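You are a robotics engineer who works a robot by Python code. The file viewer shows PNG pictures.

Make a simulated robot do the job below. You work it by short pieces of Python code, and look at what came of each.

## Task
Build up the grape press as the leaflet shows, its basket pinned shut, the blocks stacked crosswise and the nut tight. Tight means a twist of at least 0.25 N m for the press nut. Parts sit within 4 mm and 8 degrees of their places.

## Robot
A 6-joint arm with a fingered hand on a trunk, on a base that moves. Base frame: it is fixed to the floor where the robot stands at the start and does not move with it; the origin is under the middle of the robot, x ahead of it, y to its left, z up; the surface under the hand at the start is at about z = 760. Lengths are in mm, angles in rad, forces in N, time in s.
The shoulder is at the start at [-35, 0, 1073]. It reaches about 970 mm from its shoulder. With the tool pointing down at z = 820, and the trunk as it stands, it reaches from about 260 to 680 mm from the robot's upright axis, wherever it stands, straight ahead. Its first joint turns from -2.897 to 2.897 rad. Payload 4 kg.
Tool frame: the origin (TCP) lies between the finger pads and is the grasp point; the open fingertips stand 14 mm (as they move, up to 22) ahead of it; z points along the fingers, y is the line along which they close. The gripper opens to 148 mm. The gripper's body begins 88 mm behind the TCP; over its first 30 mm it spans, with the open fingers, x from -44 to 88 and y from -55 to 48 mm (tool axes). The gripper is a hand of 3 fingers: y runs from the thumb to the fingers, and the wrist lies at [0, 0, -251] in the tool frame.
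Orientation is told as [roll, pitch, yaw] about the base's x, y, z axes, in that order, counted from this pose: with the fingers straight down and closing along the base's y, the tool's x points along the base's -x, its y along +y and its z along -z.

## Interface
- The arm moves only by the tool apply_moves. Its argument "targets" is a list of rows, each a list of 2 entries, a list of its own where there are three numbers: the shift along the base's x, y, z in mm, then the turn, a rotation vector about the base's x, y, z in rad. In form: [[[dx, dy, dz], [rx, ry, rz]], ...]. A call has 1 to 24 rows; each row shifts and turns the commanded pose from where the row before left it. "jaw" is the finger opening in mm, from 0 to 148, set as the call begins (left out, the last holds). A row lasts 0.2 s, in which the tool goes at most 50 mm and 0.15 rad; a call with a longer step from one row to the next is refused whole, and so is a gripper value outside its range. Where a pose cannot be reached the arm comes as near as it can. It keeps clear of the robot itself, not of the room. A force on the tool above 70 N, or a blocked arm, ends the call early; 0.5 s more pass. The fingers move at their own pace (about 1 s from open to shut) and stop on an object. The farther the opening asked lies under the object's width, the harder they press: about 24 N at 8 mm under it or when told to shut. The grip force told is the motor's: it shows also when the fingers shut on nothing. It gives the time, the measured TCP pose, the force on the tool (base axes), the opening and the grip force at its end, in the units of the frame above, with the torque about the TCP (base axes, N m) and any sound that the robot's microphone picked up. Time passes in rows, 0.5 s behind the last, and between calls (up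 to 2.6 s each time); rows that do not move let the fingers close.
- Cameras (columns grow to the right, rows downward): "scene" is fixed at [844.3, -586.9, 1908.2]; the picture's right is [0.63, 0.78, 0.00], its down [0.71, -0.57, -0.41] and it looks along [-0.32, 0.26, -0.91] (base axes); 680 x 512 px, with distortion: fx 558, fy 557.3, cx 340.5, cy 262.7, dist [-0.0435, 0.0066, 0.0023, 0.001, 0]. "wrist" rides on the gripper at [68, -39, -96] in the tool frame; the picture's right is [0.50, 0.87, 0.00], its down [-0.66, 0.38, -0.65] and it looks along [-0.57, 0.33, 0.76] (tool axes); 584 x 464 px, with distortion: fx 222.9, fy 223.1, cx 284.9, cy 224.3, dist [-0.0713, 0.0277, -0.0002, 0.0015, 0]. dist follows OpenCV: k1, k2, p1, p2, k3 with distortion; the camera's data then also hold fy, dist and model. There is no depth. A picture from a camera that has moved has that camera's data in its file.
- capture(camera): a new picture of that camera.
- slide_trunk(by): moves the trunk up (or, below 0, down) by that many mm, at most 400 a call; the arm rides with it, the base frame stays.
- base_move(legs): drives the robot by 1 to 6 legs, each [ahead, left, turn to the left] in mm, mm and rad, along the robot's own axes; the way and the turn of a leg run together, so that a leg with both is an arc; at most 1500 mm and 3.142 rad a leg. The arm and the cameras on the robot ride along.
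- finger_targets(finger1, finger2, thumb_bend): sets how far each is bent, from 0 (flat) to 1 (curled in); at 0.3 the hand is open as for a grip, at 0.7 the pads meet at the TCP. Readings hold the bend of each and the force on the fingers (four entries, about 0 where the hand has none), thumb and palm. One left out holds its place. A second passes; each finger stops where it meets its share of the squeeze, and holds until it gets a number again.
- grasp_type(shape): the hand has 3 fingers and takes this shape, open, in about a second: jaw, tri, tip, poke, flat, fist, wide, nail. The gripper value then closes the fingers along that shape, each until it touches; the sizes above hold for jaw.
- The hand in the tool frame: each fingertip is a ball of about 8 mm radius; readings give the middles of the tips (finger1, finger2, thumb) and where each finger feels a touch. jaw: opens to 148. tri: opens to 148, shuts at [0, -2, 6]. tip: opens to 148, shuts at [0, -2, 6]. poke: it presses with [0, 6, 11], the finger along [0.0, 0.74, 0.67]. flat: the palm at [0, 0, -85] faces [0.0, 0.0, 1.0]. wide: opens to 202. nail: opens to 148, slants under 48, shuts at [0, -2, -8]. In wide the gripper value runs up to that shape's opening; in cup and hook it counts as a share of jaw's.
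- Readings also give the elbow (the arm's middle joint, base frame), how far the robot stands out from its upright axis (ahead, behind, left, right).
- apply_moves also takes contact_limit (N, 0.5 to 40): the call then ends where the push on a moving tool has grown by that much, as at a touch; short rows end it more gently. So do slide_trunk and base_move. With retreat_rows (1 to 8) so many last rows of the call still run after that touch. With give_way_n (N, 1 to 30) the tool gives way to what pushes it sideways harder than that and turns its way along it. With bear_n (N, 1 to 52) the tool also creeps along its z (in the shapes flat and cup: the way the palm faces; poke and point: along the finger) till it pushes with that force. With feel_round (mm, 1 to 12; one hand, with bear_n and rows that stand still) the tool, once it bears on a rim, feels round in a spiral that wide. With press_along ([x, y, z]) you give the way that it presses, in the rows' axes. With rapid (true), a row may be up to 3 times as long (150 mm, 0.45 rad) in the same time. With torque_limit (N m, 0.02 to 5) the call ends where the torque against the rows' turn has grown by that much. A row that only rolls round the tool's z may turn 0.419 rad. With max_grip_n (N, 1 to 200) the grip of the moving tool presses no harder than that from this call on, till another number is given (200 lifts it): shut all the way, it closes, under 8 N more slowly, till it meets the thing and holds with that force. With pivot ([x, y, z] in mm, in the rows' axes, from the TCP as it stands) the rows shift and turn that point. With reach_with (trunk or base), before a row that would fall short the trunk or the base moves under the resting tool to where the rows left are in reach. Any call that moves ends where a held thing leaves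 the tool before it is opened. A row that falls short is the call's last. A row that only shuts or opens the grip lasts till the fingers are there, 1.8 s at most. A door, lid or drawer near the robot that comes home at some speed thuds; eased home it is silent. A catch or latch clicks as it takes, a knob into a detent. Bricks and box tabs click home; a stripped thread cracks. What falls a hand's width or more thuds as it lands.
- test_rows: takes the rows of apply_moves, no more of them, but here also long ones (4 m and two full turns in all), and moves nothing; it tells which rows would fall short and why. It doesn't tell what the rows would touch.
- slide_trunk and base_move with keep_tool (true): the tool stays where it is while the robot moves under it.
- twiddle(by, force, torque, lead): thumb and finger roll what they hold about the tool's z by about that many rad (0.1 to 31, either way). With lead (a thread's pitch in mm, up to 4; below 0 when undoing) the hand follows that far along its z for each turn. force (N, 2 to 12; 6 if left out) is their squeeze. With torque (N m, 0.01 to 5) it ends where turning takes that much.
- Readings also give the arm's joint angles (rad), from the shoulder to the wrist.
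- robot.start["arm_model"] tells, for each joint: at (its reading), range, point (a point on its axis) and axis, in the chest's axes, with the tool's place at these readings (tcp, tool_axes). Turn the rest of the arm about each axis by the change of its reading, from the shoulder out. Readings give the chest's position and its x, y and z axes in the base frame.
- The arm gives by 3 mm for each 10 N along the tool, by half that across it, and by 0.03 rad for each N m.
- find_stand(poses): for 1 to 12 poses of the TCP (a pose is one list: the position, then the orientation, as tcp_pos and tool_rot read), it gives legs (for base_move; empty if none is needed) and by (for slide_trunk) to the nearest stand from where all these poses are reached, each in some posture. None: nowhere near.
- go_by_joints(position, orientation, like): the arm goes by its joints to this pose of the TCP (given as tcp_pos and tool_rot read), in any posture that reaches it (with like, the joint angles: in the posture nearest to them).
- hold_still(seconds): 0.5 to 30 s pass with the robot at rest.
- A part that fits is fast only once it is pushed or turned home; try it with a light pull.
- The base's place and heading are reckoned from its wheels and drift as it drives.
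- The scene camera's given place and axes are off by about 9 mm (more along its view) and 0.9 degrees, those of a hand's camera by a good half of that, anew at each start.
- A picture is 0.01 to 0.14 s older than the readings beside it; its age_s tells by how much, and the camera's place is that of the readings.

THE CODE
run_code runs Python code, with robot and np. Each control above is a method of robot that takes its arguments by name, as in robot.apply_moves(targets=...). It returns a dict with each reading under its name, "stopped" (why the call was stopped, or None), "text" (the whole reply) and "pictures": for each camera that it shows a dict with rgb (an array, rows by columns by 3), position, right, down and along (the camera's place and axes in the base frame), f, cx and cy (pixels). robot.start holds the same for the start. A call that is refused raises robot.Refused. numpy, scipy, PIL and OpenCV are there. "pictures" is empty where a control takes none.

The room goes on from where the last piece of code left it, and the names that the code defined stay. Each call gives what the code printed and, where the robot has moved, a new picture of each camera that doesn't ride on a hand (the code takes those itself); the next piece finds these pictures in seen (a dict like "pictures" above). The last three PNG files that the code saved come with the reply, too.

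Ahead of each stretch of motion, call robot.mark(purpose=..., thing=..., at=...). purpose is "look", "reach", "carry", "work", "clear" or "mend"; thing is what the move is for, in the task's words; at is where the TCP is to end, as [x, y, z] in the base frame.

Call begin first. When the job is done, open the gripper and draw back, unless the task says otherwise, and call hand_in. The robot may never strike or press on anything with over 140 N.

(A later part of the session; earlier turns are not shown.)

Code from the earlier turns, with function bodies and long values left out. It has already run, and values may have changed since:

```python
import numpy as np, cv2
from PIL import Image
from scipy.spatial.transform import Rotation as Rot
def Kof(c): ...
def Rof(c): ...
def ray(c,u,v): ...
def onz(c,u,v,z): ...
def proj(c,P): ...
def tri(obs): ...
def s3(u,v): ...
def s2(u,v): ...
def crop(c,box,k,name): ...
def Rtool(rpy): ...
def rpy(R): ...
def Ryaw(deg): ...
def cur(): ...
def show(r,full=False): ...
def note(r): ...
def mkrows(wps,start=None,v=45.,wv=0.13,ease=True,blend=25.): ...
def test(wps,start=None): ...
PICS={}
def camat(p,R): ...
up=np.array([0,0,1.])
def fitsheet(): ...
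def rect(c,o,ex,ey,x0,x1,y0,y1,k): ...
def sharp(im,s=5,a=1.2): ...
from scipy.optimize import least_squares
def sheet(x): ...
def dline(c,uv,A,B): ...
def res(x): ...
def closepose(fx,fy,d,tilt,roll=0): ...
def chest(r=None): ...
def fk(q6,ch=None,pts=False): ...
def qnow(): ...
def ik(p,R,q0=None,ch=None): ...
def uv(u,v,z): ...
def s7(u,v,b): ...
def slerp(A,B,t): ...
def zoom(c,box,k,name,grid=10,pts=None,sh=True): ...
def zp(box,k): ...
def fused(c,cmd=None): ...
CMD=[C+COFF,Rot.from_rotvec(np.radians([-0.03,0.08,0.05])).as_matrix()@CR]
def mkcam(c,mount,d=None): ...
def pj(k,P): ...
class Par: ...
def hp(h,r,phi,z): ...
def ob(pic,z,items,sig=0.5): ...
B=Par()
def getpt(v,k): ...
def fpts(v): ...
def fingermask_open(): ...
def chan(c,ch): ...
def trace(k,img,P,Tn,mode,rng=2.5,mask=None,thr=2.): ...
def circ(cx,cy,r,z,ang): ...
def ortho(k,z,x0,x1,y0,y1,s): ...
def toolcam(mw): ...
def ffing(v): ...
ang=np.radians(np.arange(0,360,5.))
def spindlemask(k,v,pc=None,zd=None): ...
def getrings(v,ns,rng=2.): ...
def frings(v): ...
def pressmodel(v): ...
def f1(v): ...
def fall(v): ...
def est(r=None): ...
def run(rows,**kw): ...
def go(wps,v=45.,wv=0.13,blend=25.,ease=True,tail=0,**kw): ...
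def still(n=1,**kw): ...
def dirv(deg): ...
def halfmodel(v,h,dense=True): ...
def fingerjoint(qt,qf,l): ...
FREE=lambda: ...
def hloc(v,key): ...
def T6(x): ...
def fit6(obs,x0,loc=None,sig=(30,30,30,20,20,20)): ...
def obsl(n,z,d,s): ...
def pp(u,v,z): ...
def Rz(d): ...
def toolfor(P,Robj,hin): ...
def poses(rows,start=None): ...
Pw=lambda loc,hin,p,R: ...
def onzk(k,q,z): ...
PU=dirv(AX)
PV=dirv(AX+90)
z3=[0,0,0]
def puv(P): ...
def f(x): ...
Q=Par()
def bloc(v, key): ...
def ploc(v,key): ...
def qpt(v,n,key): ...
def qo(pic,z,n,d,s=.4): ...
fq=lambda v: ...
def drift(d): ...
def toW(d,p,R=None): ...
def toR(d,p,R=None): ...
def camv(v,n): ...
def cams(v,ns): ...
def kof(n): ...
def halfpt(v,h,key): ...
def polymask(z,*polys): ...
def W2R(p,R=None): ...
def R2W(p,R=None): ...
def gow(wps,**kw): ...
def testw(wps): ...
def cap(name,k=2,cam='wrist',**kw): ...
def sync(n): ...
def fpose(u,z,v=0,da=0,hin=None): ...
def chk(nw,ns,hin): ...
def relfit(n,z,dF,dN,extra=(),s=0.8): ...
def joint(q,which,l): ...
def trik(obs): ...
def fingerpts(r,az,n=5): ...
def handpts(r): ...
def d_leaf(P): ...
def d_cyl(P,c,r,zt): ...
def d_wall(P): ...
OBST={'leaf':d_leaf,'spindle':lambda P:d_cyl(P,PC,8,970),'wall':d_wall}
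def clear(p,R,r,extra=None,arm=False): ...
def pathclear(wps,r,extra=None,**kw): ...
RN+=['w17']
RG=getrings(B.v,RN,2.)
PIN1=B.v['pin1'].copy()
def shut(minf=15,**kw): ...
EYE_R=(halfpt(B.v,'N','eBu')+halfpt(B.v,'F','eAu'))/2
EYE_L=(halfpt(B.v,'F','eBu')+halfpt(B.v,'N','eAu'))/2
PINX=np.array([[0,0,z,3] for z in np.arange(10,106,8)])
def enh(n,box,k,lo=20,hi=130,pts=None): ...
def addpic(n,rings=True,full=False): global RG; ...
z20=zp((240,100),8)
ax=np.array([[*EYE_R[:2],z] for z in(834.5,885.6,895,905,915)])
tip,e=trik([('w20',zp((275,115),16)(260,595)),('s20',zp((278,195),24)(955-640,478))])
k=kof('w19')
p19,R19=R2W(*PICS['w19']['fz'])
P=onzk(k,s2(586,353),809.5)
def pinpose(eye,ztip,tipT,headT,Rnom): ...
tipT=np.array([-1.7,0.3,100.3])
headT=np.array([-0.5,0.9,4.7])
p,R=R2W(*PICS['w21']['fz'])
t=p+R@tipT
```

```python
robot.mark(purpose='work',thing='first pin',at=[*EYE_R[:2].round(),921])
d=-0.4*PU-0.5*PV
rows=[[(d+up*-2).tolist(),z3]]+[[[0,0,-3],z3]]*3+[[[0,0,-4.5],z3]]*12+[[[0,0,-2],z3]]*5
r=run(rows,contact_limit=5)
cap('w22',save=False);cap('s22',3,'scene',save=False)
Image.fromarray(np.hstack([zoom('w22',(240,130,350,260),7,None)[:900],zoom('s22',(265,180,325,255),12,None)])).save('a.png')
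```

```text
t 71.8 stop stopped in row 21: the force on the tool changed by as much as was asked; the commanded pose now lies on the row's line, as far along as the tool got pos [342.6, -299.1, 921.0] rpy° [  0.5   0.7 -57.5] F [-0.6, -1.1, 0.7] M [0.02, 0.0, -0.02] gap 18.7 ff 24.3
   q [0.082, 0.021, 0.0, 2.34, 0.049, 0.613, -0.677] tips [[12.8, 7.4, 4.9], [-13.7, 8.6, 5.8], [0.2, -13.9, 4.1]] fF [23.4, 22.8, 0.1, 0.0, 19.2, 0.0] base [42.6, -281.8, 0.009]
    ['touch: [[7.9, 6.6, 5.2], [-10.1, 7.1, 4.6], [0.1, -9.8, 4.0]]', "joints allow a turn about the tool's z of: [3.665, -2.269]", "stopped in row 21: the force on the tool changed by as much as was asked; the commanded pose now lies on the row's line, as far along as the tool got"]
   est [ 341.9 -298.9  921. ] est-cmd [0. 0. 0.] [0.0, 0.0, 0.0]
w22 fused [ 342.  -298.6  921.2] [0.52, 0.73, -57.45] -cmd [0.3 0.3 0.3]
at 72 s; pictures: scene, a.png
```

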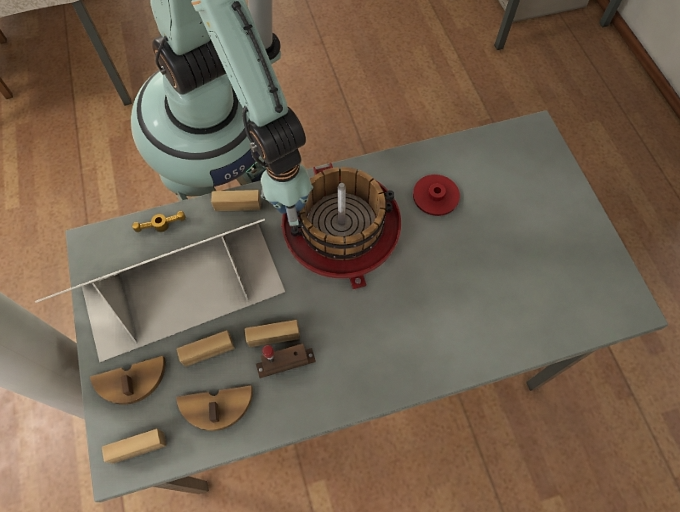

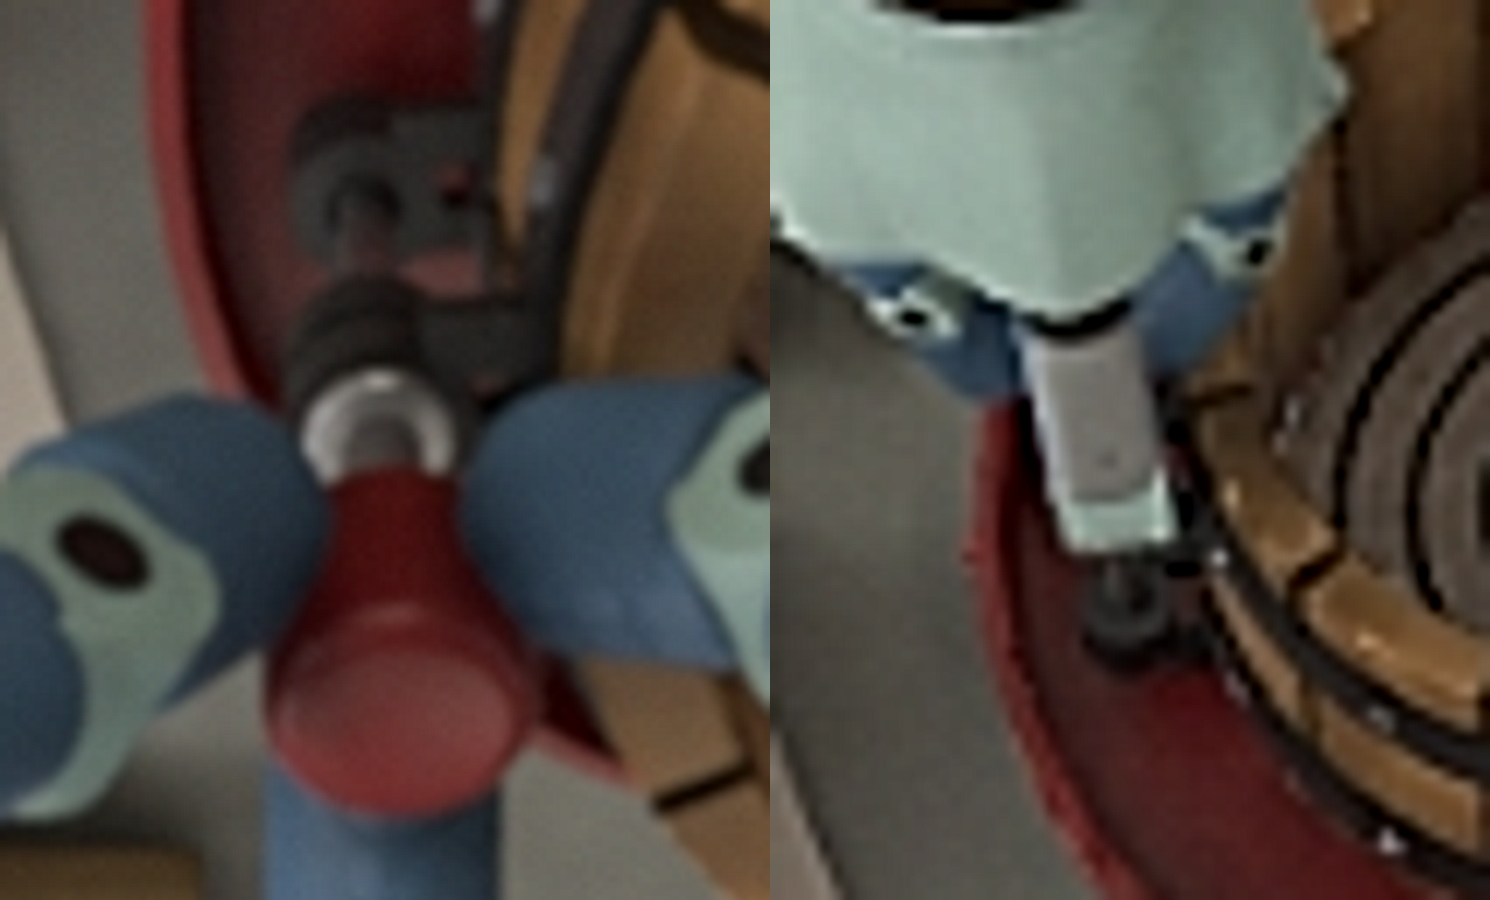

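```python
sync('w22')
robot.mark(purpose='clear',thing='first pin',at=[*EYE_R[:2].round(),965])
p0=R2W(CMD[0])
run([[z3,z3],[z3,z3]]+mkrows([W2R(p0+up*25,Ryaw(-58))],start=tuple(CMD),v=15,ease=False),jaw=36)
wps=[(pp(15,-92,975),Ryaw(-58)),(pp(90,-75,985),Ryaw(-58)),(pp(200,-150,965),Ryaw(-60)),(np.r_[PIN1[:2],912],Ryaw(-62))]
o_=pathclear(wps,26,v=35,blend=25);assert o_['leaf']>10
robot.mark(purpose='reach',thing='second pin',at=[534,-508,869])
gow(wps,v=35,blend=25,tail=1)
cap('w23',save=False);cap('s23',3,'scene',save=False)
k=kof('w23');zoom('w23',(200,60,380,230),6,'a.png',pts=pj(k,np.vstack([circ(*PIN1[:2],10,PIN1[2],ang[::4]),[[*PIN1[:2],z] for z in(809.5,837,855)],[B.v['bolt']]])))
zoom('s23',(275,160,410,295),7,'b.png')
```

```text
t 73.7 stop None pos [342.8, -298.6, 946.0] rpy° [ -0.2   0.3 -57.8] F [0.9, -0.6, 0.1] M [-0.02, 0.0, -0.01] gap 37.0 ff 0.1
   q [0.075, -0.031, 0.0, 2.311, 0.024, 0.698, -0.642] tips [[23.3, 12.7, 6.2], [-22.5, 12.8, 5.9], [-0.4, -25.7, 6.0]] fF [0.0, 0.0, 0.1, 0.0, 0.0, 0.0] base [42.6, -281.8, 0.009]
    ["joints allow a turn about the tool's z of: [3.665, -2.269]"]
   est [ 342.2 -298.8  945.7] est-cmd [ 0.1 -0.1 -0.5] [0.16, 0.27, -0.16]
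12 rows, clearances {'leaf': 22.55, 'spindle': 41.03, 'wall': 40.51, 'arm': 144.77, 'q4': 1.48, 'q7': 2.04}
t 76.6 stop None pos [535.7, -508.4, 911.2] rpy° [ -0.1   0.5 -61.8] F [1.0, 0.2, 0.1] M [-0.01, -0.01, -0.04] gap 37.0 ff 0.1
   q [0.436, 0.564, 0.0, 1.47, 0.093, 0.965, -0.965] tips [[23.3, 12.7, 6.2], [-22.5, 12.8, 5.9], [-0.4, -25.7, 6.0]] fF [0.0, 0.0, 0.1, 0.0, 0.1, 0.0] base [42.6, -281.8, 0.009]
    ["joints allow a turn about the tool's z of: [3.84, -1.92]"]
   est [ 534.8 -508.2  910.3] est-cmd [-1.1 -0.9 -1.3] [0.43, 0.29, -0.13]
w23 fused [ 535.2 -508.   911. ] [-0.04, 0.58, -61.8] -cmd [-1.1 -1.1 -0.9]
at 77 s; pictures: scene, a.png, b.png
```

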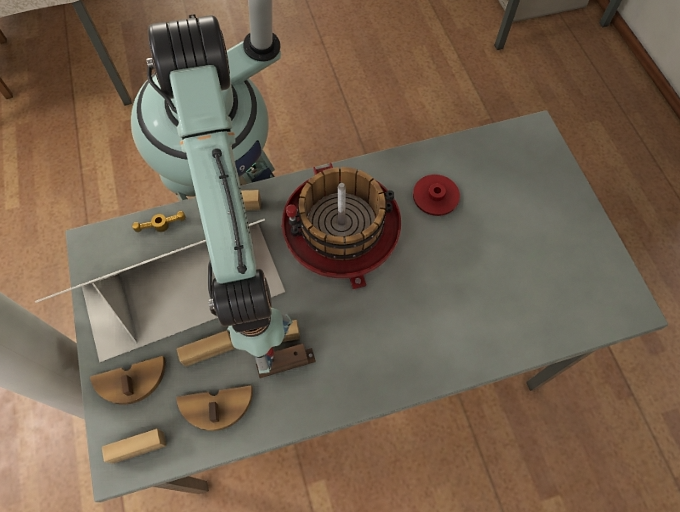

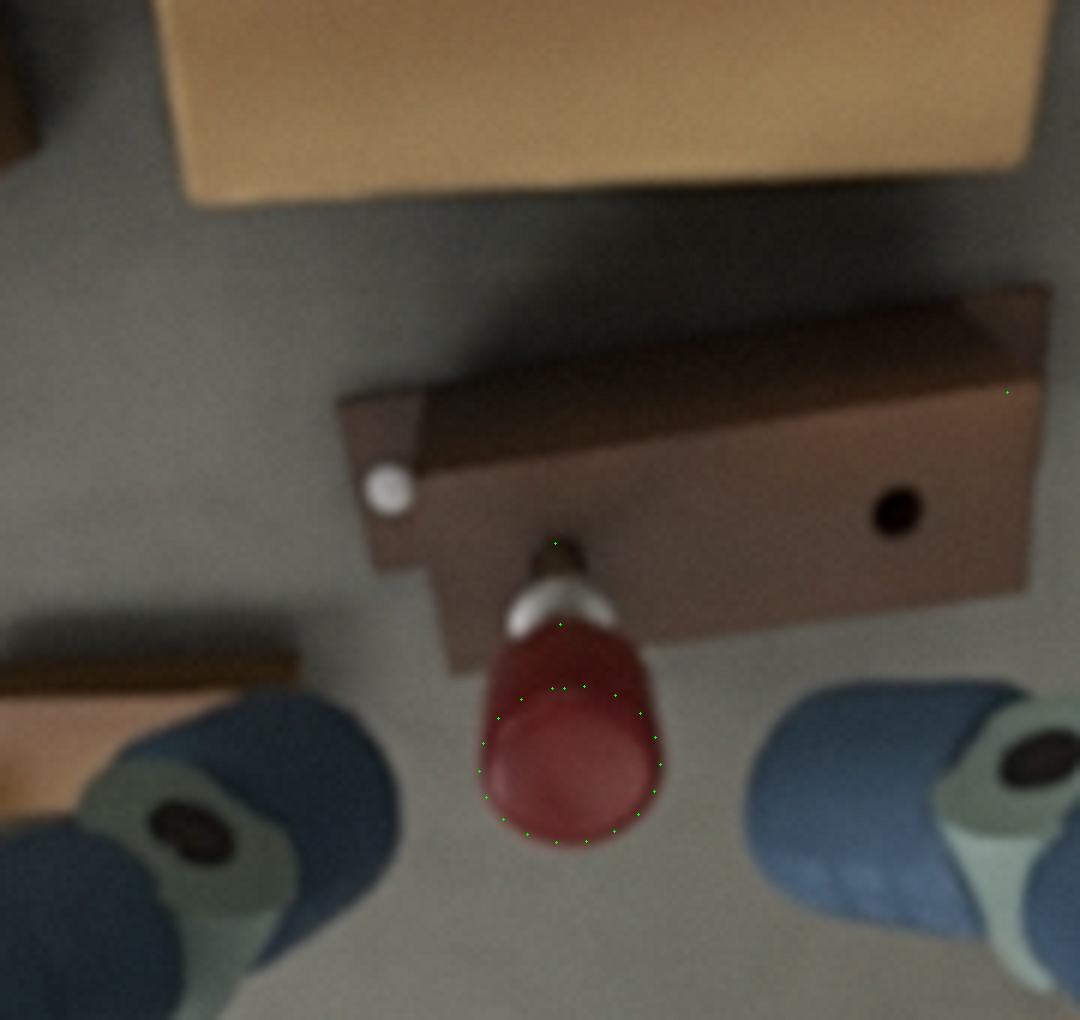

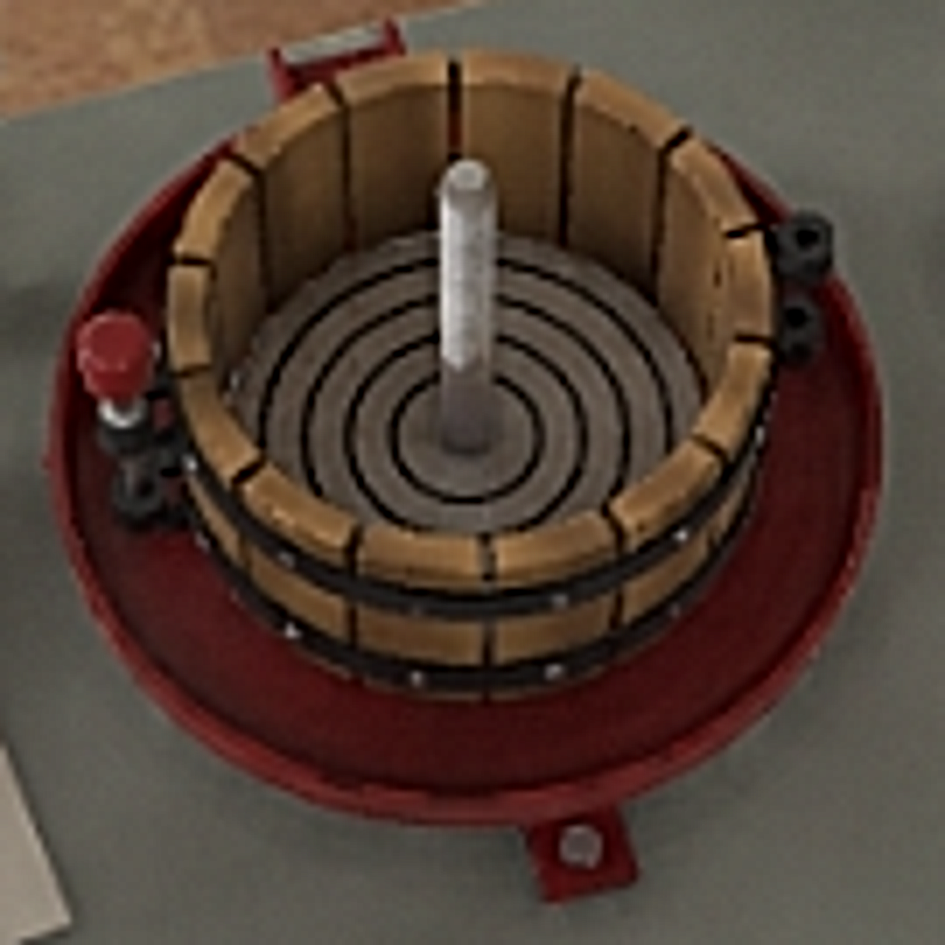

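```python
sync('w23')
gow([(np.r_[PIN1[:2]+[.6,-.3],869.5],Ryaw(-62))],v=18)
r=shut();assert r['finger_force']>15 and r['finger_gap']>15
p0=R2W(CMD[0])
wps=[(p0+up*78,Ryaw(-62)),(pp(190,-60,1005),Ryaw(-60)),(pp(80,95,1015),Ryaw(-58)),(np.r_[EYE_L[:2],1002],Ryaw(-58))]
o_=pathclear(wps,16,PINX,v=38,blend=18);assert o_['leaf']>12 and o_['wall']>5
robot.mark(purpose='carry',thing='second pin',at=[*EYE_L[:2].round(),921])
gow(wps,v=38,blend=18,tail=1)
cap('w24');cap('s24',3,'scene',save=False)
ax=np.array([[*EYE_L[:2],z] for z in(834.5,885.6,895,905,915)])
Image.fromarray(np.hstack([enh('w24',(275,115,315,175),16,pts=pj(kof('w24'),ax)),enh('s24',(375,172,405,212),24,pts=pj(kof('s24'),ax))])).save('a.png')
zoom('w24',(240,100,350,260),8,'b.png')
```

```text
t 77.6 stop None pos [537.5, -506.2, 869.7] rpy° [  0.   -0.1 -61.8] F [-0.7, -0.3, 0.1] M [0.02, -0.01, 0.0] gap 37.0 ff 0.0
   q [0.426, 0.618, 0.0, 1.499, 0.093, 0.871, -0.962] tips [[23.3, 12.7, 6.2], [-22.5, 12.8, 5.9], [-0.4, -25.7, 6.0]] fF [0.0, 0.1, 0.0, 0.1, 0.0, 0.1] base [42.6, -281.8, 0.009]
    ["joints allow a turn about the tool's z of: [3.84, -1.92]"]
   est [ 536.6 -506.4  869.4] est-cmd [0.  1.1 0.3] [-0.01, -0.09, -0.09]
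t 78.9 stop None pos [537.4, -506.5, 869.6] rpy° [ -0.3  -0.2 -61.7] F [0.7, 0.2, 0.1] M [0.0, 0.02, -0.02] gap 17.4 ff 23.7
   q [0.422, 0.618, 0.0, 1.496, 0.082, 0.874, -0.951] tips [[12.7, 7.1, 5.1], [-11.9, 7.2, 5.5], [-0.6, -16.8, 4.8]] fF [16.6, 16.5, 0.1, 0.0, 16.3, 0.1] base [42.6, -281.8, 0.009]
    ['mean force: [0.29, -0.03, 0.06]', 'touch: [[10.4, 4.5, 4.8], [-8.2, 3.9, 5.7], [1.5, -11.8, 4.8]]', "joints allow a turn about the tool's z of: [3.84, -1.92]"]
   est [ 536.8 -506.4  869.7] est-cmd [0.2 1.1 0.5] [-0.33, 0.14, -0.05]
16 rows, clearances {'leaf': 80.08, 'spindle': 77.99, 'wall': 13.55, 'arm': 145.48, 'q4': 1.46, 'q7': 2.04}
t 82.7 stop None pos [430.8, -98.8, 1001.1] rpy° [ -0.1  -0.3 -57.7] F [-0.2, -0.6, 0.4] M [-0.04, 0.02, -0.03] gap 18.0 ff 24.3
   q [-0.428, 0.168, 0.0, 1.845, -0.091, 0.977, -0.08] tips [[12.7, 7.1, 5.1], [-11.9, 7.2, 5.5], [-0.1, -15.9, 5.0]] fF [22.7, 21.0, 0.0, 0.0, 22.8, 0.1] base [42.6, -281.8, 0.009]
    ['touch: [[10.3, 4.7, 5.4], [-7.9, 6.2, 5.2], [1.4, -11.2, 4.8]]', "joints allow a turn about the tool's z of: [2.967, -2.793]"]
   est [ 430.   -98.8 1001.2] est-cmd [ 0.2  1.7 -0.5] [-0.29, -0.12, 0.01]
w24 fused [ 430.   -99.3 1001.6] [-0.07, -0.22, -57.63] -cmd [ 0.3  1.7 -0.2]
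at 83 s; pictures: scene, w24.png, a.png, b.png
```

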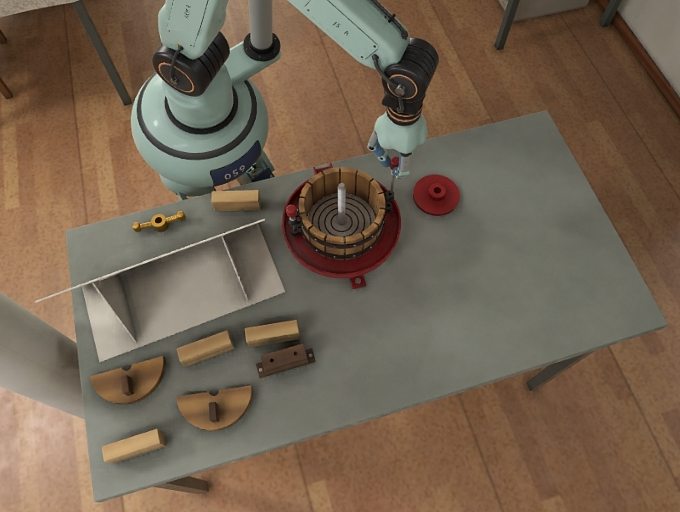

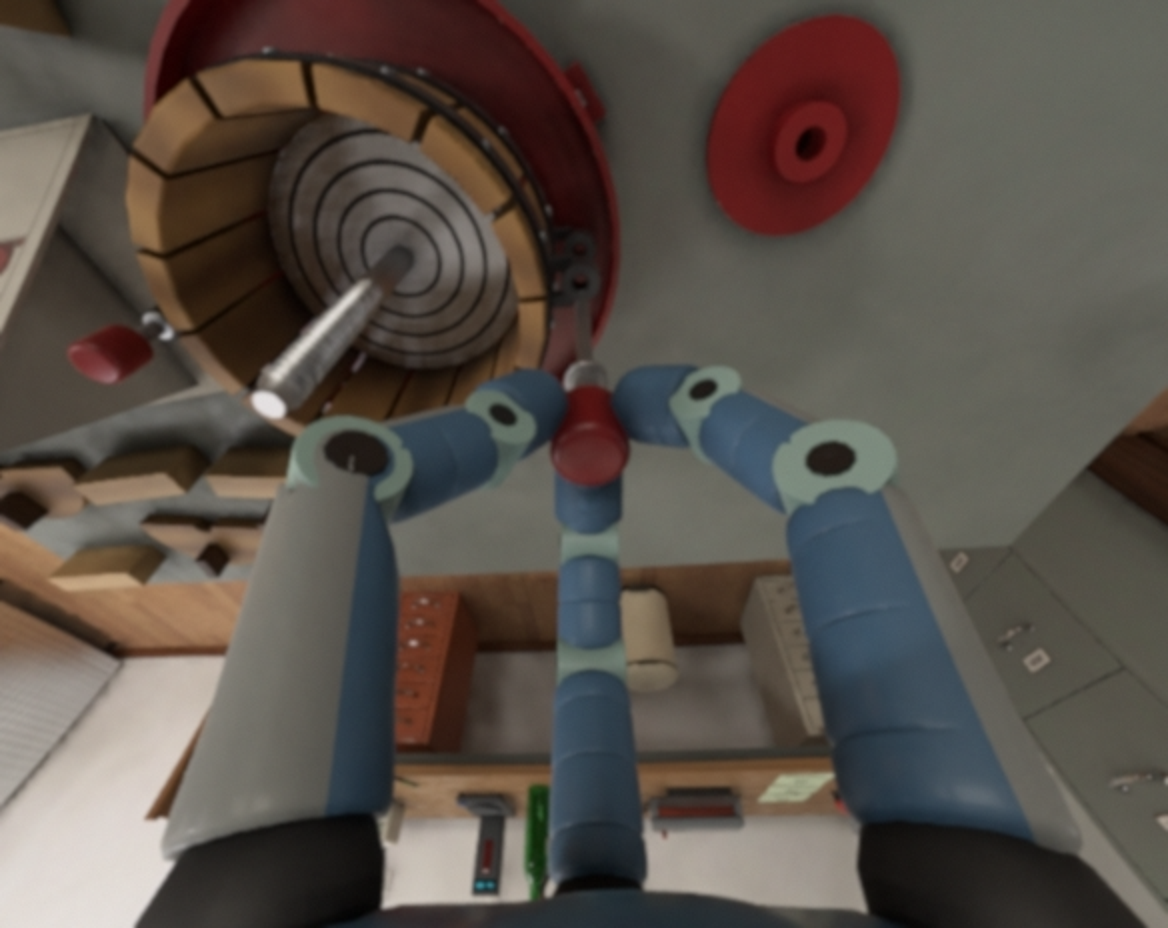

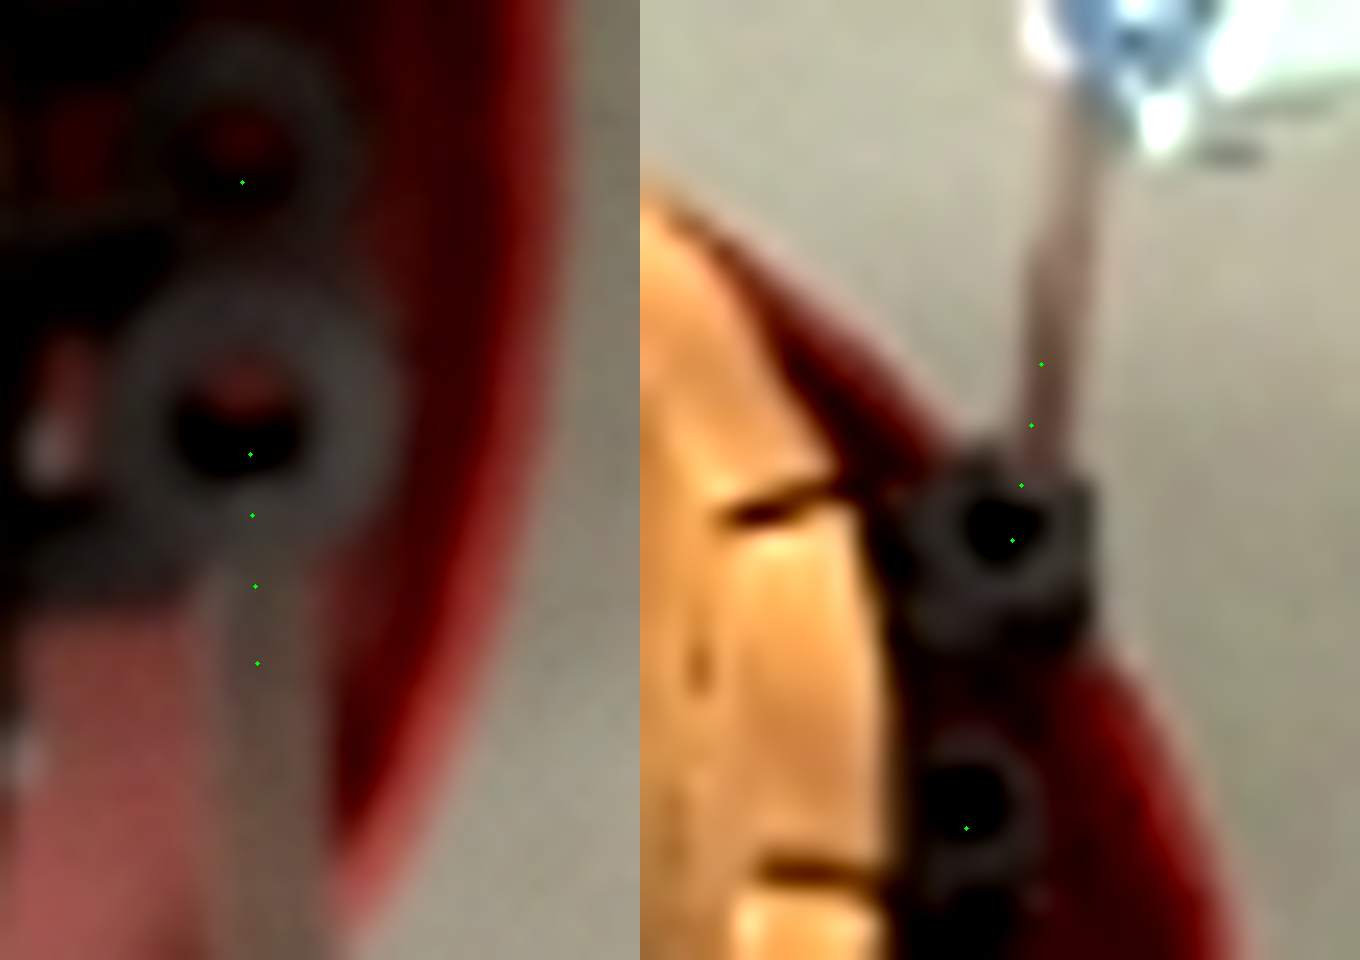

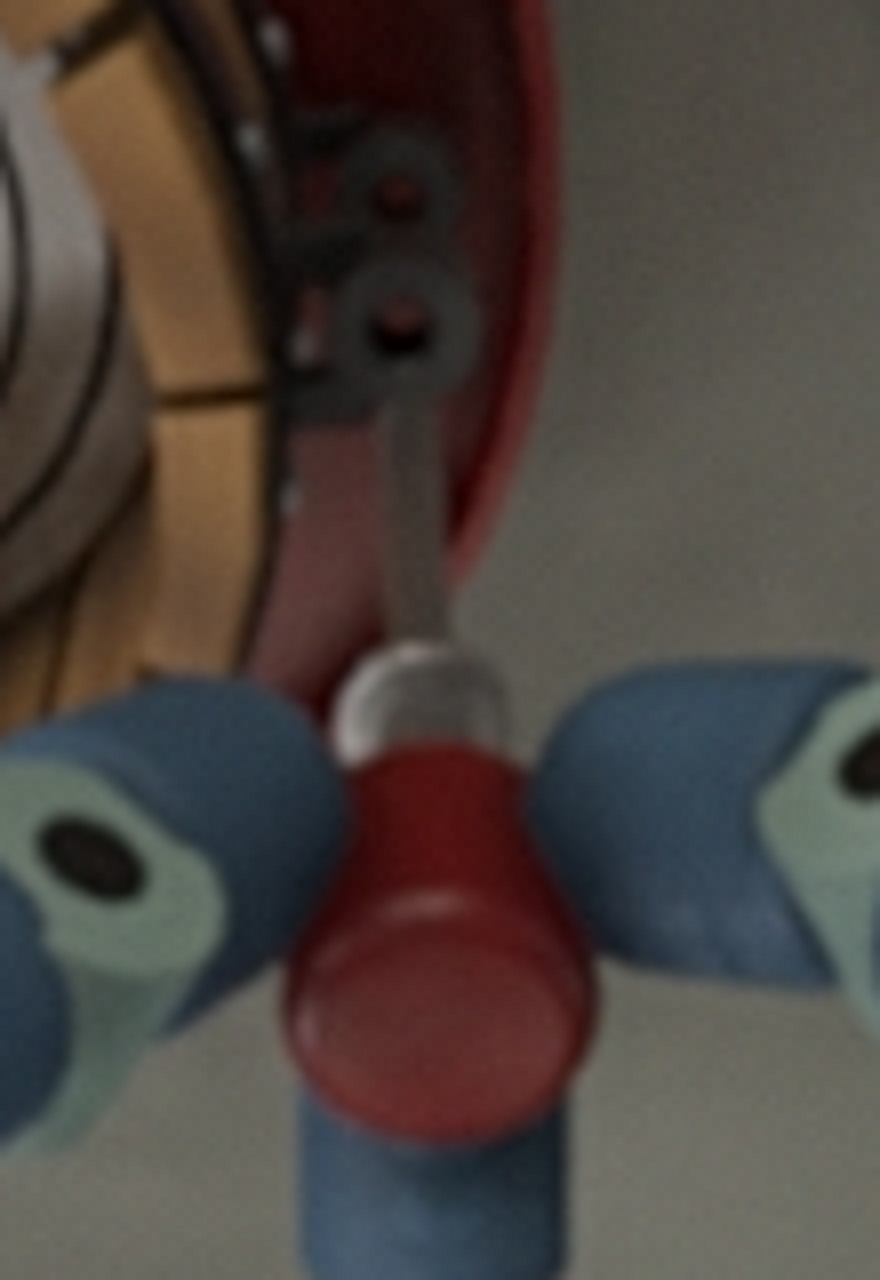

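```python
PICS['w24']['mask']=polymask(s2,[(330,125),(400,150),(480,220),(508,290),(490,340),(430,360),(370,345),(420,280),(410,240),(380,245),(335,290),(295,260),(278,200),(290,150)])
ob('w24',s2,{'sp':(268,404),'redhole':(810,144)},0.7)
addpic('w24')
zw=zp((275,115),16);zs=zp((375,172),24)
E1,e=trik([('w24',zw(241,420)),('s24',zs(1005-640,523))]);print('upper',E1,e,puv(E1)-puv(EYE_L))
E2,e=trik([('w24',zw(238,152)),('s24',zs(965-640,803))]);print('lower',E2,e,puv(E2)-puv(EYE_L))
def tcpW(n):
    c=PICS[n]['fz'];d=B.v.get('d'+n,np.zeros(6));return toW(B.v[PICS[n]['stand']],c[0]+d[:3],Rot.from_rotvec(np.radians(d[3:])).as_matrix()@c[1])
p,R=tcpW('w24');kw,kS=kof('w24'),kof('s24')
def linres(k,q,A,B_):
    a,b_=pj(k,[A,B_]);t=(b_-a)/np.linalg.norm(b_-a);return (np.array(q)-a)@np.array([t[1],-t[0]])
def f(x):
    T=p+R@x[:3];a=R@np.array([x[3],x[4],1]);a/=np.linalg.norm(a);tp=T+104.8*a
    return np.r_[(pj(kw,T)[0]-z20(440,1033))/.4,(pj(kw,T+36.8*a)[0]-z20(423,718))/.4,[linres(kw,zw(*q),T,tp)/.2 for q in((263,600),(272,900))],[linres(kS,zs(*q),T,tp)/.2 for q in((440,140),(410,330),(400,440))],(x[2]+3.8)/1,(x[:2]+9*x[3:5]-[0.2,-0.5])/.7,x[3:5]/.03]
s=least_squares(f,[0,0,-4,0,0]);print(s.x.round(3).tolist(),s.fun)
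a=np.r_[s.x[3:5],1];a/=np.linalg.norm(a);headT=s.x[:3]+9*a;tipT=s.x[:3]+104.8*a;print(tipT,puv(p+R@tipT)-puv(E1))
```

```text
dw24 [0.46, -0.17, 0.3, -0.02, -0.01, 0.04] ± [0.19, 0.2, 0.25, 0.05, 0.05, 0.06]
st2 [-0.52, -0.9, 0.3, -0.0, -0.02, -0.33] ± [0.05, 0.05, 0.11, 0.04, 0.04, 0.02]
[(0, 55, 0.07), (1, 61, 0.06), (2, 62, 0.07), (3, 38, 0.09)]
upper [ 428.6 -100.7  886.2] [ 0.   0.  -0.1  0. ] [-1.6 -0.4  0.6]
lower [ 428.5 -100.3  836. ] [ 0.1  0.  -0.2  0. ] [ -1.8  -0.  -49.6]
[0.015, -0.561, -3.828, 0.005, -0.004] [-0.8 -1.   0.4  1.6 -0.2  1.1 -0.3  0.1  1.9 -0.  -0.2 -0.1  0.2 -0.1]
[  0.5  -0.9 101. ] [ 1.2  0.8 15.1]
at 83 s; pictures: none, as the robot has not moved
```

```python
CMD[0],CMD[1]=W2R(p,R)
EL=E1+0.4*PU
gow([pinpose(EL,893,tipT,headT,Ryaw(-57.6))],v=6,ease=False)
cap('w25',save=False)
p,R=R2W(*PICS['w25']['fz']);e=p+R@tipT-EL;print('tip rel eye',e@PU,e@PV,e[2])
d=-e*np.array([.7,.7,0])
robot.mark(purpose='work',thing='second pin',at=[*EL[:2].round(),921])
rows=[[(d+up*-2).tolist(),z3]]+[[[0,0,-3],z3]]*3+[[[0,0,-4.5],z3]]*12+[[[0,0,-2],z3]]*6
r=run(rows,contact_limit=6)
cap('w26',save=False);cap('s26',3,'scene',save=False)
Image.fromarray(np.hstack([zoom('w26',(240,130,350,260),7,None)[:900],zoom('s26',(360,155,420,230),12,None)])).save('a.png')
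```

```text
t 83.5 stop None pos [430.4, -100.7, 994.9] rpy° [ -0.1  -0.2 -57.7] F [-0.4, -0.4, -0.1] M [-0.02, 0.0, 0.01] gap 18.0 ff 24.0
   q [-0.422, 0.176, 0.0, 1.857, -0.089, 0.956, -0.084] tips [[12.7, 7.1, 5.1], [-11.9, 7.2, 5.5], [-0.1, -15.9, 5.0]] fF [22.8, 20.8, 0.1, 0.0, 23.0, 0.0] base [42.6, -281.8, 0.009]
    ['touch: [[9.5, 4.8, 4.6], [-8.1, 5.2, 4.9], [0.5, -11.2, 4.9]]', "joints allow a turn about the tool's z of: [2.967, -2.793]"]
   est [ 429.8 -100.5  994.4] est-cmd [ 0.8 -0.5  0.7] [-0.07, 0.24, -0.43]
w25 fused [ 429.8 -100.4  994.3] [-0.06, -0.15, -57.69] -cmd [ 1.1 -0.5  0.9]
tip rel eye 0.4323492995271329 -0.2949994346099666 7.445929871164935
t 88.4 stop stopped in row 22: the force on the tool changed by as much as was asked; the commanded pose now lies on the row's line, as far along as the tool got pos [430.1, -100.3, 922.4] rpy° [  0.   -0.5 -57.2] F [0.2, 1.7, 0.8] M [0.04, 0.0, 0.01] gap 18.9 ff 24.2
   q [-0.414, 0.284, 0.0, 1.936, -0.11, 0.766, -0.073] tips [[12.7, 7.1, 5.1], [-11.9, 7.2, 5.5], [-0.1, -15.9, 5.0]] fF [24.6, 20.3, 0.0, 0.1, 24.3, 0.0] base [42.6, -281.8, 0.009]
    ['touch: [[9.5, 4.2, 4.5], [-8.1, 3.5, 4.2], [0.4, -11.6, 4.7]]', "joints allow a turn about the tool's z of: [2.967, -2.793]", "stopped in row 22: the force on the tool changed by as much as was asked; the commanded pose now lies on the row's line, as far along as the tool got"]
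   est [ 429.6 -100.2  921.9] est-cmd [0. 0. 0.] [0.0, 0.0, 0.0]
w26 fused [ 429.5 -100.   921.9] [0.07, -0.49, -57.16] -cmd [-0.1  0.2  0. ]
at 88 s; pictures: scene, a.png
```

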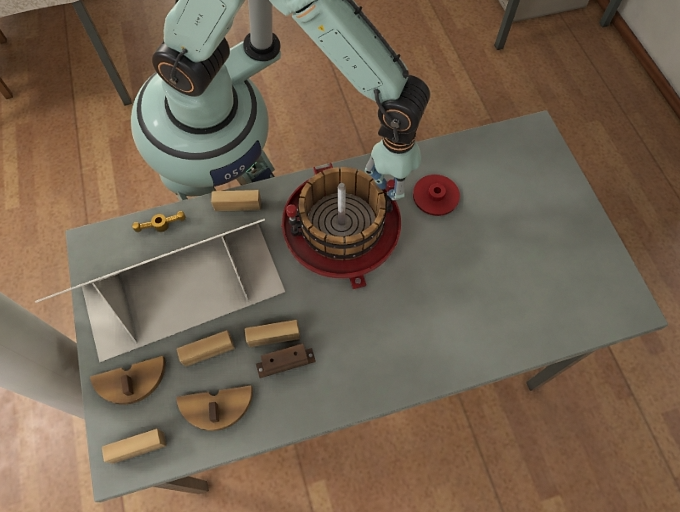

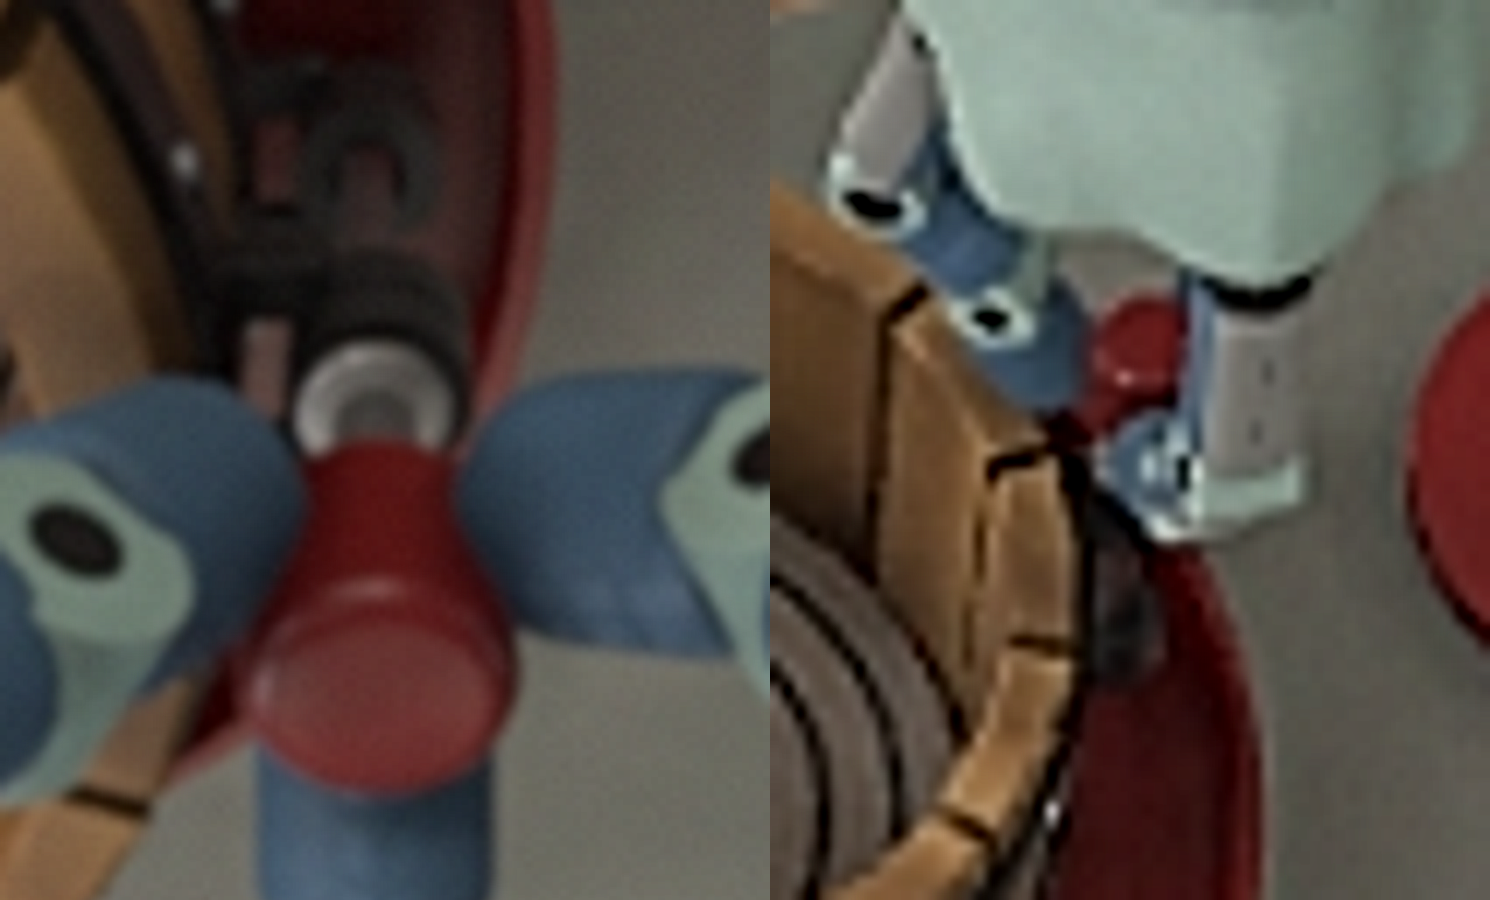

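```python
def fingerpts(r,az,n=6):
    kn=np.array([np.interp(r,[6,18,34,46,82],[39.5,49,58.5,63,66]),np.interp(r,[6,18,34,46,82],[-40,-41,-44,-46,-48.5])])
    di=np.array([np.interp(r,[6,18,34,46,82],[21,31,46,58,79]),np.interp(r,[6,18,34,46,82],[-9,-11,-10.5,-11,-14.5])])
    J=[(np.array([37,-95.]),10),(kn,9.5),(di,8),(np.array([r,5.5]),8)];out=[]
    for (a,ra),(b_,rb) in zip(J[:-1],J[1:]):
        for t in np.linspace(0,1,n+1)[1:]:
            q=a+(b_-a)*t;out.append([q[0]*np.cos(np.radians(az)),q[0]*np.sin(np.radians(az)),q[1],ra+(rb-ra)*t])
    return np.array(out)
aa=np.radians(np.arange(0,360,10))
PALM=np.array([[40*np.cos(a),44*np.sin(a),z,4] for a in aa for z in(-91,-98,-106,-115,-124,-132)]+[[r*np.cos(a),r*np.sin(a),-89,4] for a in aa[::2] for r in(12,22,32)])
def locclear(p,R,H):
    P=H[:,:3]@R.T+p;rr=np.hypot(P[:,0],P[:,1])
    def cy(h,z): return np.where(z>0,np.hypot(np.maximum(h,0),z),h)
    a=cy(rr-8,P[:,2]-970)-H[:,3];b_=cy(np.abs(rr-86)-5.6,P[:,2]-899.4)-H[:,3]
    c=cy(np.hypot(P[:,0],np.abs(P[:,1])-108)-10,P[:,2]-926)-H[:,3]
    return a.min(),b_.min(),c.min()
def mindrop(G,R,gT,H,m=2.):
    lo,hi=0,45
    for dz in np.arange(45,-0.1,-1):
        if min(locclear(G+up*dz-R@gT,R,H))<m: return dz+1
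    return 0
import itertools
H=np.vstack([handpts([7,7,18]),fingerpts(25,270)]);res_=[]
for rg,al,be,ga in itertools.product((32,36,40,46,52),(-20,-10,-5,0,5,10,15,25),(-30,-20,-10,0,10,20,30),(-20,-10,0,10,20)):
    R=Rot.from_euler('y',al,degrees=True).as_matrix()@Rot.from_euler('x',be,degrees=True).as_matrix()@Rz(ga)@Ryaw(180)
    res_.append((mindrop(np.array([rg,0,850.]),R,np.array([0,-7,5.]),H),rg,al,be,ga))
res_.sort();print(res_[:25]);print([r for r in res_ if abs(r[3])<=10 and abs(r[4])<=10][:15]);print([r for r in res_ if r[3]==0 and r[4]==0][:8])
```

```text
[(np.float64(25.0), 32, 10, 0, -10), (np.float64(26.0), 32, 10, -10, 10), (np.float64(26.0), 36, 10, -10, 0), (np.float64(27.0), 32, 5, -10, 20), (np.float64(27.0), 32, 5, 10, -10), (np.float64(27.0), 32, 10, 0, 0), (np.float64(27.0), 36, 5, -20, 20), (np.float64(27.0), 36, 5, -10, 10), (np.float64(27.0), 36, 5, 0, 0), (np.float64(27.0), 40, 5, 0, -10), (np.float64(28.0), 32, 5, 0, 20), (np.float64(28.0), 32, 5, 10, 0), (np.float64(28.0), 32, 15, -10, 0), (np.float64(28.0), 36, 5, -10, 20), (np.float64(28.0), 36, 5, 0, 10), (np.float64(28.0), 36, 10, 0, -10), (np.float64(29.0), 32, 0, 20, 20), (np.float64(29.0), 32, 5, -10, 10), (np.float64(29.0), 32, 5, 0, 0), (np.float64(29.0), 32, 5, 10, 10), (np.float64(29.0), 32, 5, 10, 20), (np.float64(29.0), 32, 10, -30, 20), (np.float64(29.0), 32, 10, -20, 20), (np.float64(29.0), 32, 10, -10, 20), (np.float64(29.0), 32, 15, 0, -10)]
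[(np.float64(25.0), 32, 10, 0, -10), (np.float64(26.0), 32, 10, -10, 10), (np.float64(26.0), 36, 10, -10, 0), (np.float64(27.0), 32, 5, 10, -10), (np.float64(27.0), 32, 10, 0, 0), (np.float64(27.0), 36, 5, -10, 10), (np.float64(27.0), 36, 5, 0, 0), (np.float64(27.0), 40, 5, 0, -10), (np.float64(28.0), 32, 5, 10, 0), (np.float64(28.0), 32, 15, -10, 0), (np.float64(28.0), 36, 5, 0, 10), (np.float64(28.0), 36, 10, 0, -10), (np.float64(29.0), 32, 5, -10, 10), (np.float64(29.0), 32, 5, 0, 0), (np.float64(29.0), 32, 5, 10, 10)]
[(np.float64(27.0), 32, 10, 0, 0), (np.float64(27.0), 36, 5, 0, 0), (np.float64(29.0), 32, 5, 0, 0), (np.float64(30.0), 40, 5, 0, 0), (np.float64(31.0), 36, 10, 0, 0), (np.float64(32.0), 32, 0, 0, 0), (np.float64(32.0), 36, 0, 0, 0), (np.float64(32.0), 40, 0, 0, 0)]
at 88 s; pictures: none, as the robot has not moved
```

```python
sync('w26')
robot.mark(purpose='clear',thing='second pin',at=[*EL[:2].round(),950])
p0=R2W(CMD[0])
run([[z3,z3],[z3,z3]]+mkrows([W2R(p0+up*25,Ryaw(-58))],start=tuple(CMD),v=15,ease=False),jaw=38)
OBST['pins']=lambda P:np.minimum(d_cyl(P,EYE_R,10,926),d_cyl(P,EL,10,926))
ZT=760.5
def Ry(d): return Rot.from_euler('y',d,degrees=True).as_matrix()
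RPL=Ry(6)@Ryaw(180)      # tool in the plate's frame
def plategrip(x,dz=0,rg=38,zg=33.5):
    Rp=Rz(x[2]);R=Rp@RPL;G=np.array([x[0],x[1],ZT])+Rp@np.array([rg,0,zg]);return G-R@np.array([0,-9,5.])+up*dz,R
gP,RP=plategrip(Q.v['P2'],62)
wps=[(pp(60,125,975),Ryaw(-75)),(pp(200,0,975),Ryaw(-125)),(pp(300,-250,930),Ryaw(-190)),(gP,RP)]
o_=pathclear(wps,27,v=45,wv=.145,blend=45);assert min(o_[n] for n in('leaf','spindle','pins','arm'))>10
robot.mark(purpose='reach',thing='first half plate',at=plategrip(Q.v['P2'])[0].round().tolist())
gow(wps,v=45,wv=.145,blend=45,tail=1)
cap('w27');cap('s27',3,'scene',save=False);zoom('s27',(275,160,410,295),7,'b.png')
```

```text
t 90.3 stop None pos [429.7, -100.9, 946.2] rpy° [ -0.2  -0.1 -57.5] F [1.0, 0.0, -0.1] M [0.02, -0.01, -0.01] gap 40.3 ff 0.1
   q [-0.415, 0.243, 0.0, 1.915, -0.096, 0.833, -0.079] tips [[22.8, 12.8, 5.4], [-24.2, 13.3, 6.1], [-0.9, -27.2, 4.8]] fF [0.1, 0.1, 0.1, 0.0, 0.0, 0.1] base [42.6, -281.8, 0.009]
    ["joints allow a turn about the tool's z of: [2.967, -2.793]"]
   est [ 428.8 -100.8  946. ] est-cmd [-0.7 -0.7 -0.9] [-0.19, 0.09, 0.1]
21 rows, clearances {'leaf': 143.12, 'spindle': 59.01, 'wall': 38.03, 'pins': 13.94, 'arm': 131.55, 'q4': 0.9, 'q7': 1.56}
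t 95.2 stop None pos [535.5, -665.0, 859.4] rpy° [  0.   -5.9 149.3] F [-0.1, 0.4, -1.6] M [-0.02, 0.02, 0.01] gap 40.3 ff 0.0
   q [0.648, 0.949, 0.0, 0.899, 0.094, 1.26, 1.438] tips [[22.8, 12.8, 5.4], [-24.2, 13.3, 6.1], [-0.9, -27.2, 4.8]] fF [0.1, 0.0, 0.1, 0.0, 0.0, 0.0] base [42.5, -281.8, 0.009]
    ["joints allow a turn about the tool's z of: [1.571, -4.363]"]
   est [ 535.  -665.2  859.7] est-cmd [-1.6 -2.3 -0.9] [-0.15, -0.12, -0.33]
w27 fused [ 535.2 -664.4  859.8] [0.1, -5.84, 149.29] -cmd [-1.4 -1.5 -0.8]
at 95 s; pictures: scene, w27.png, b.png
```

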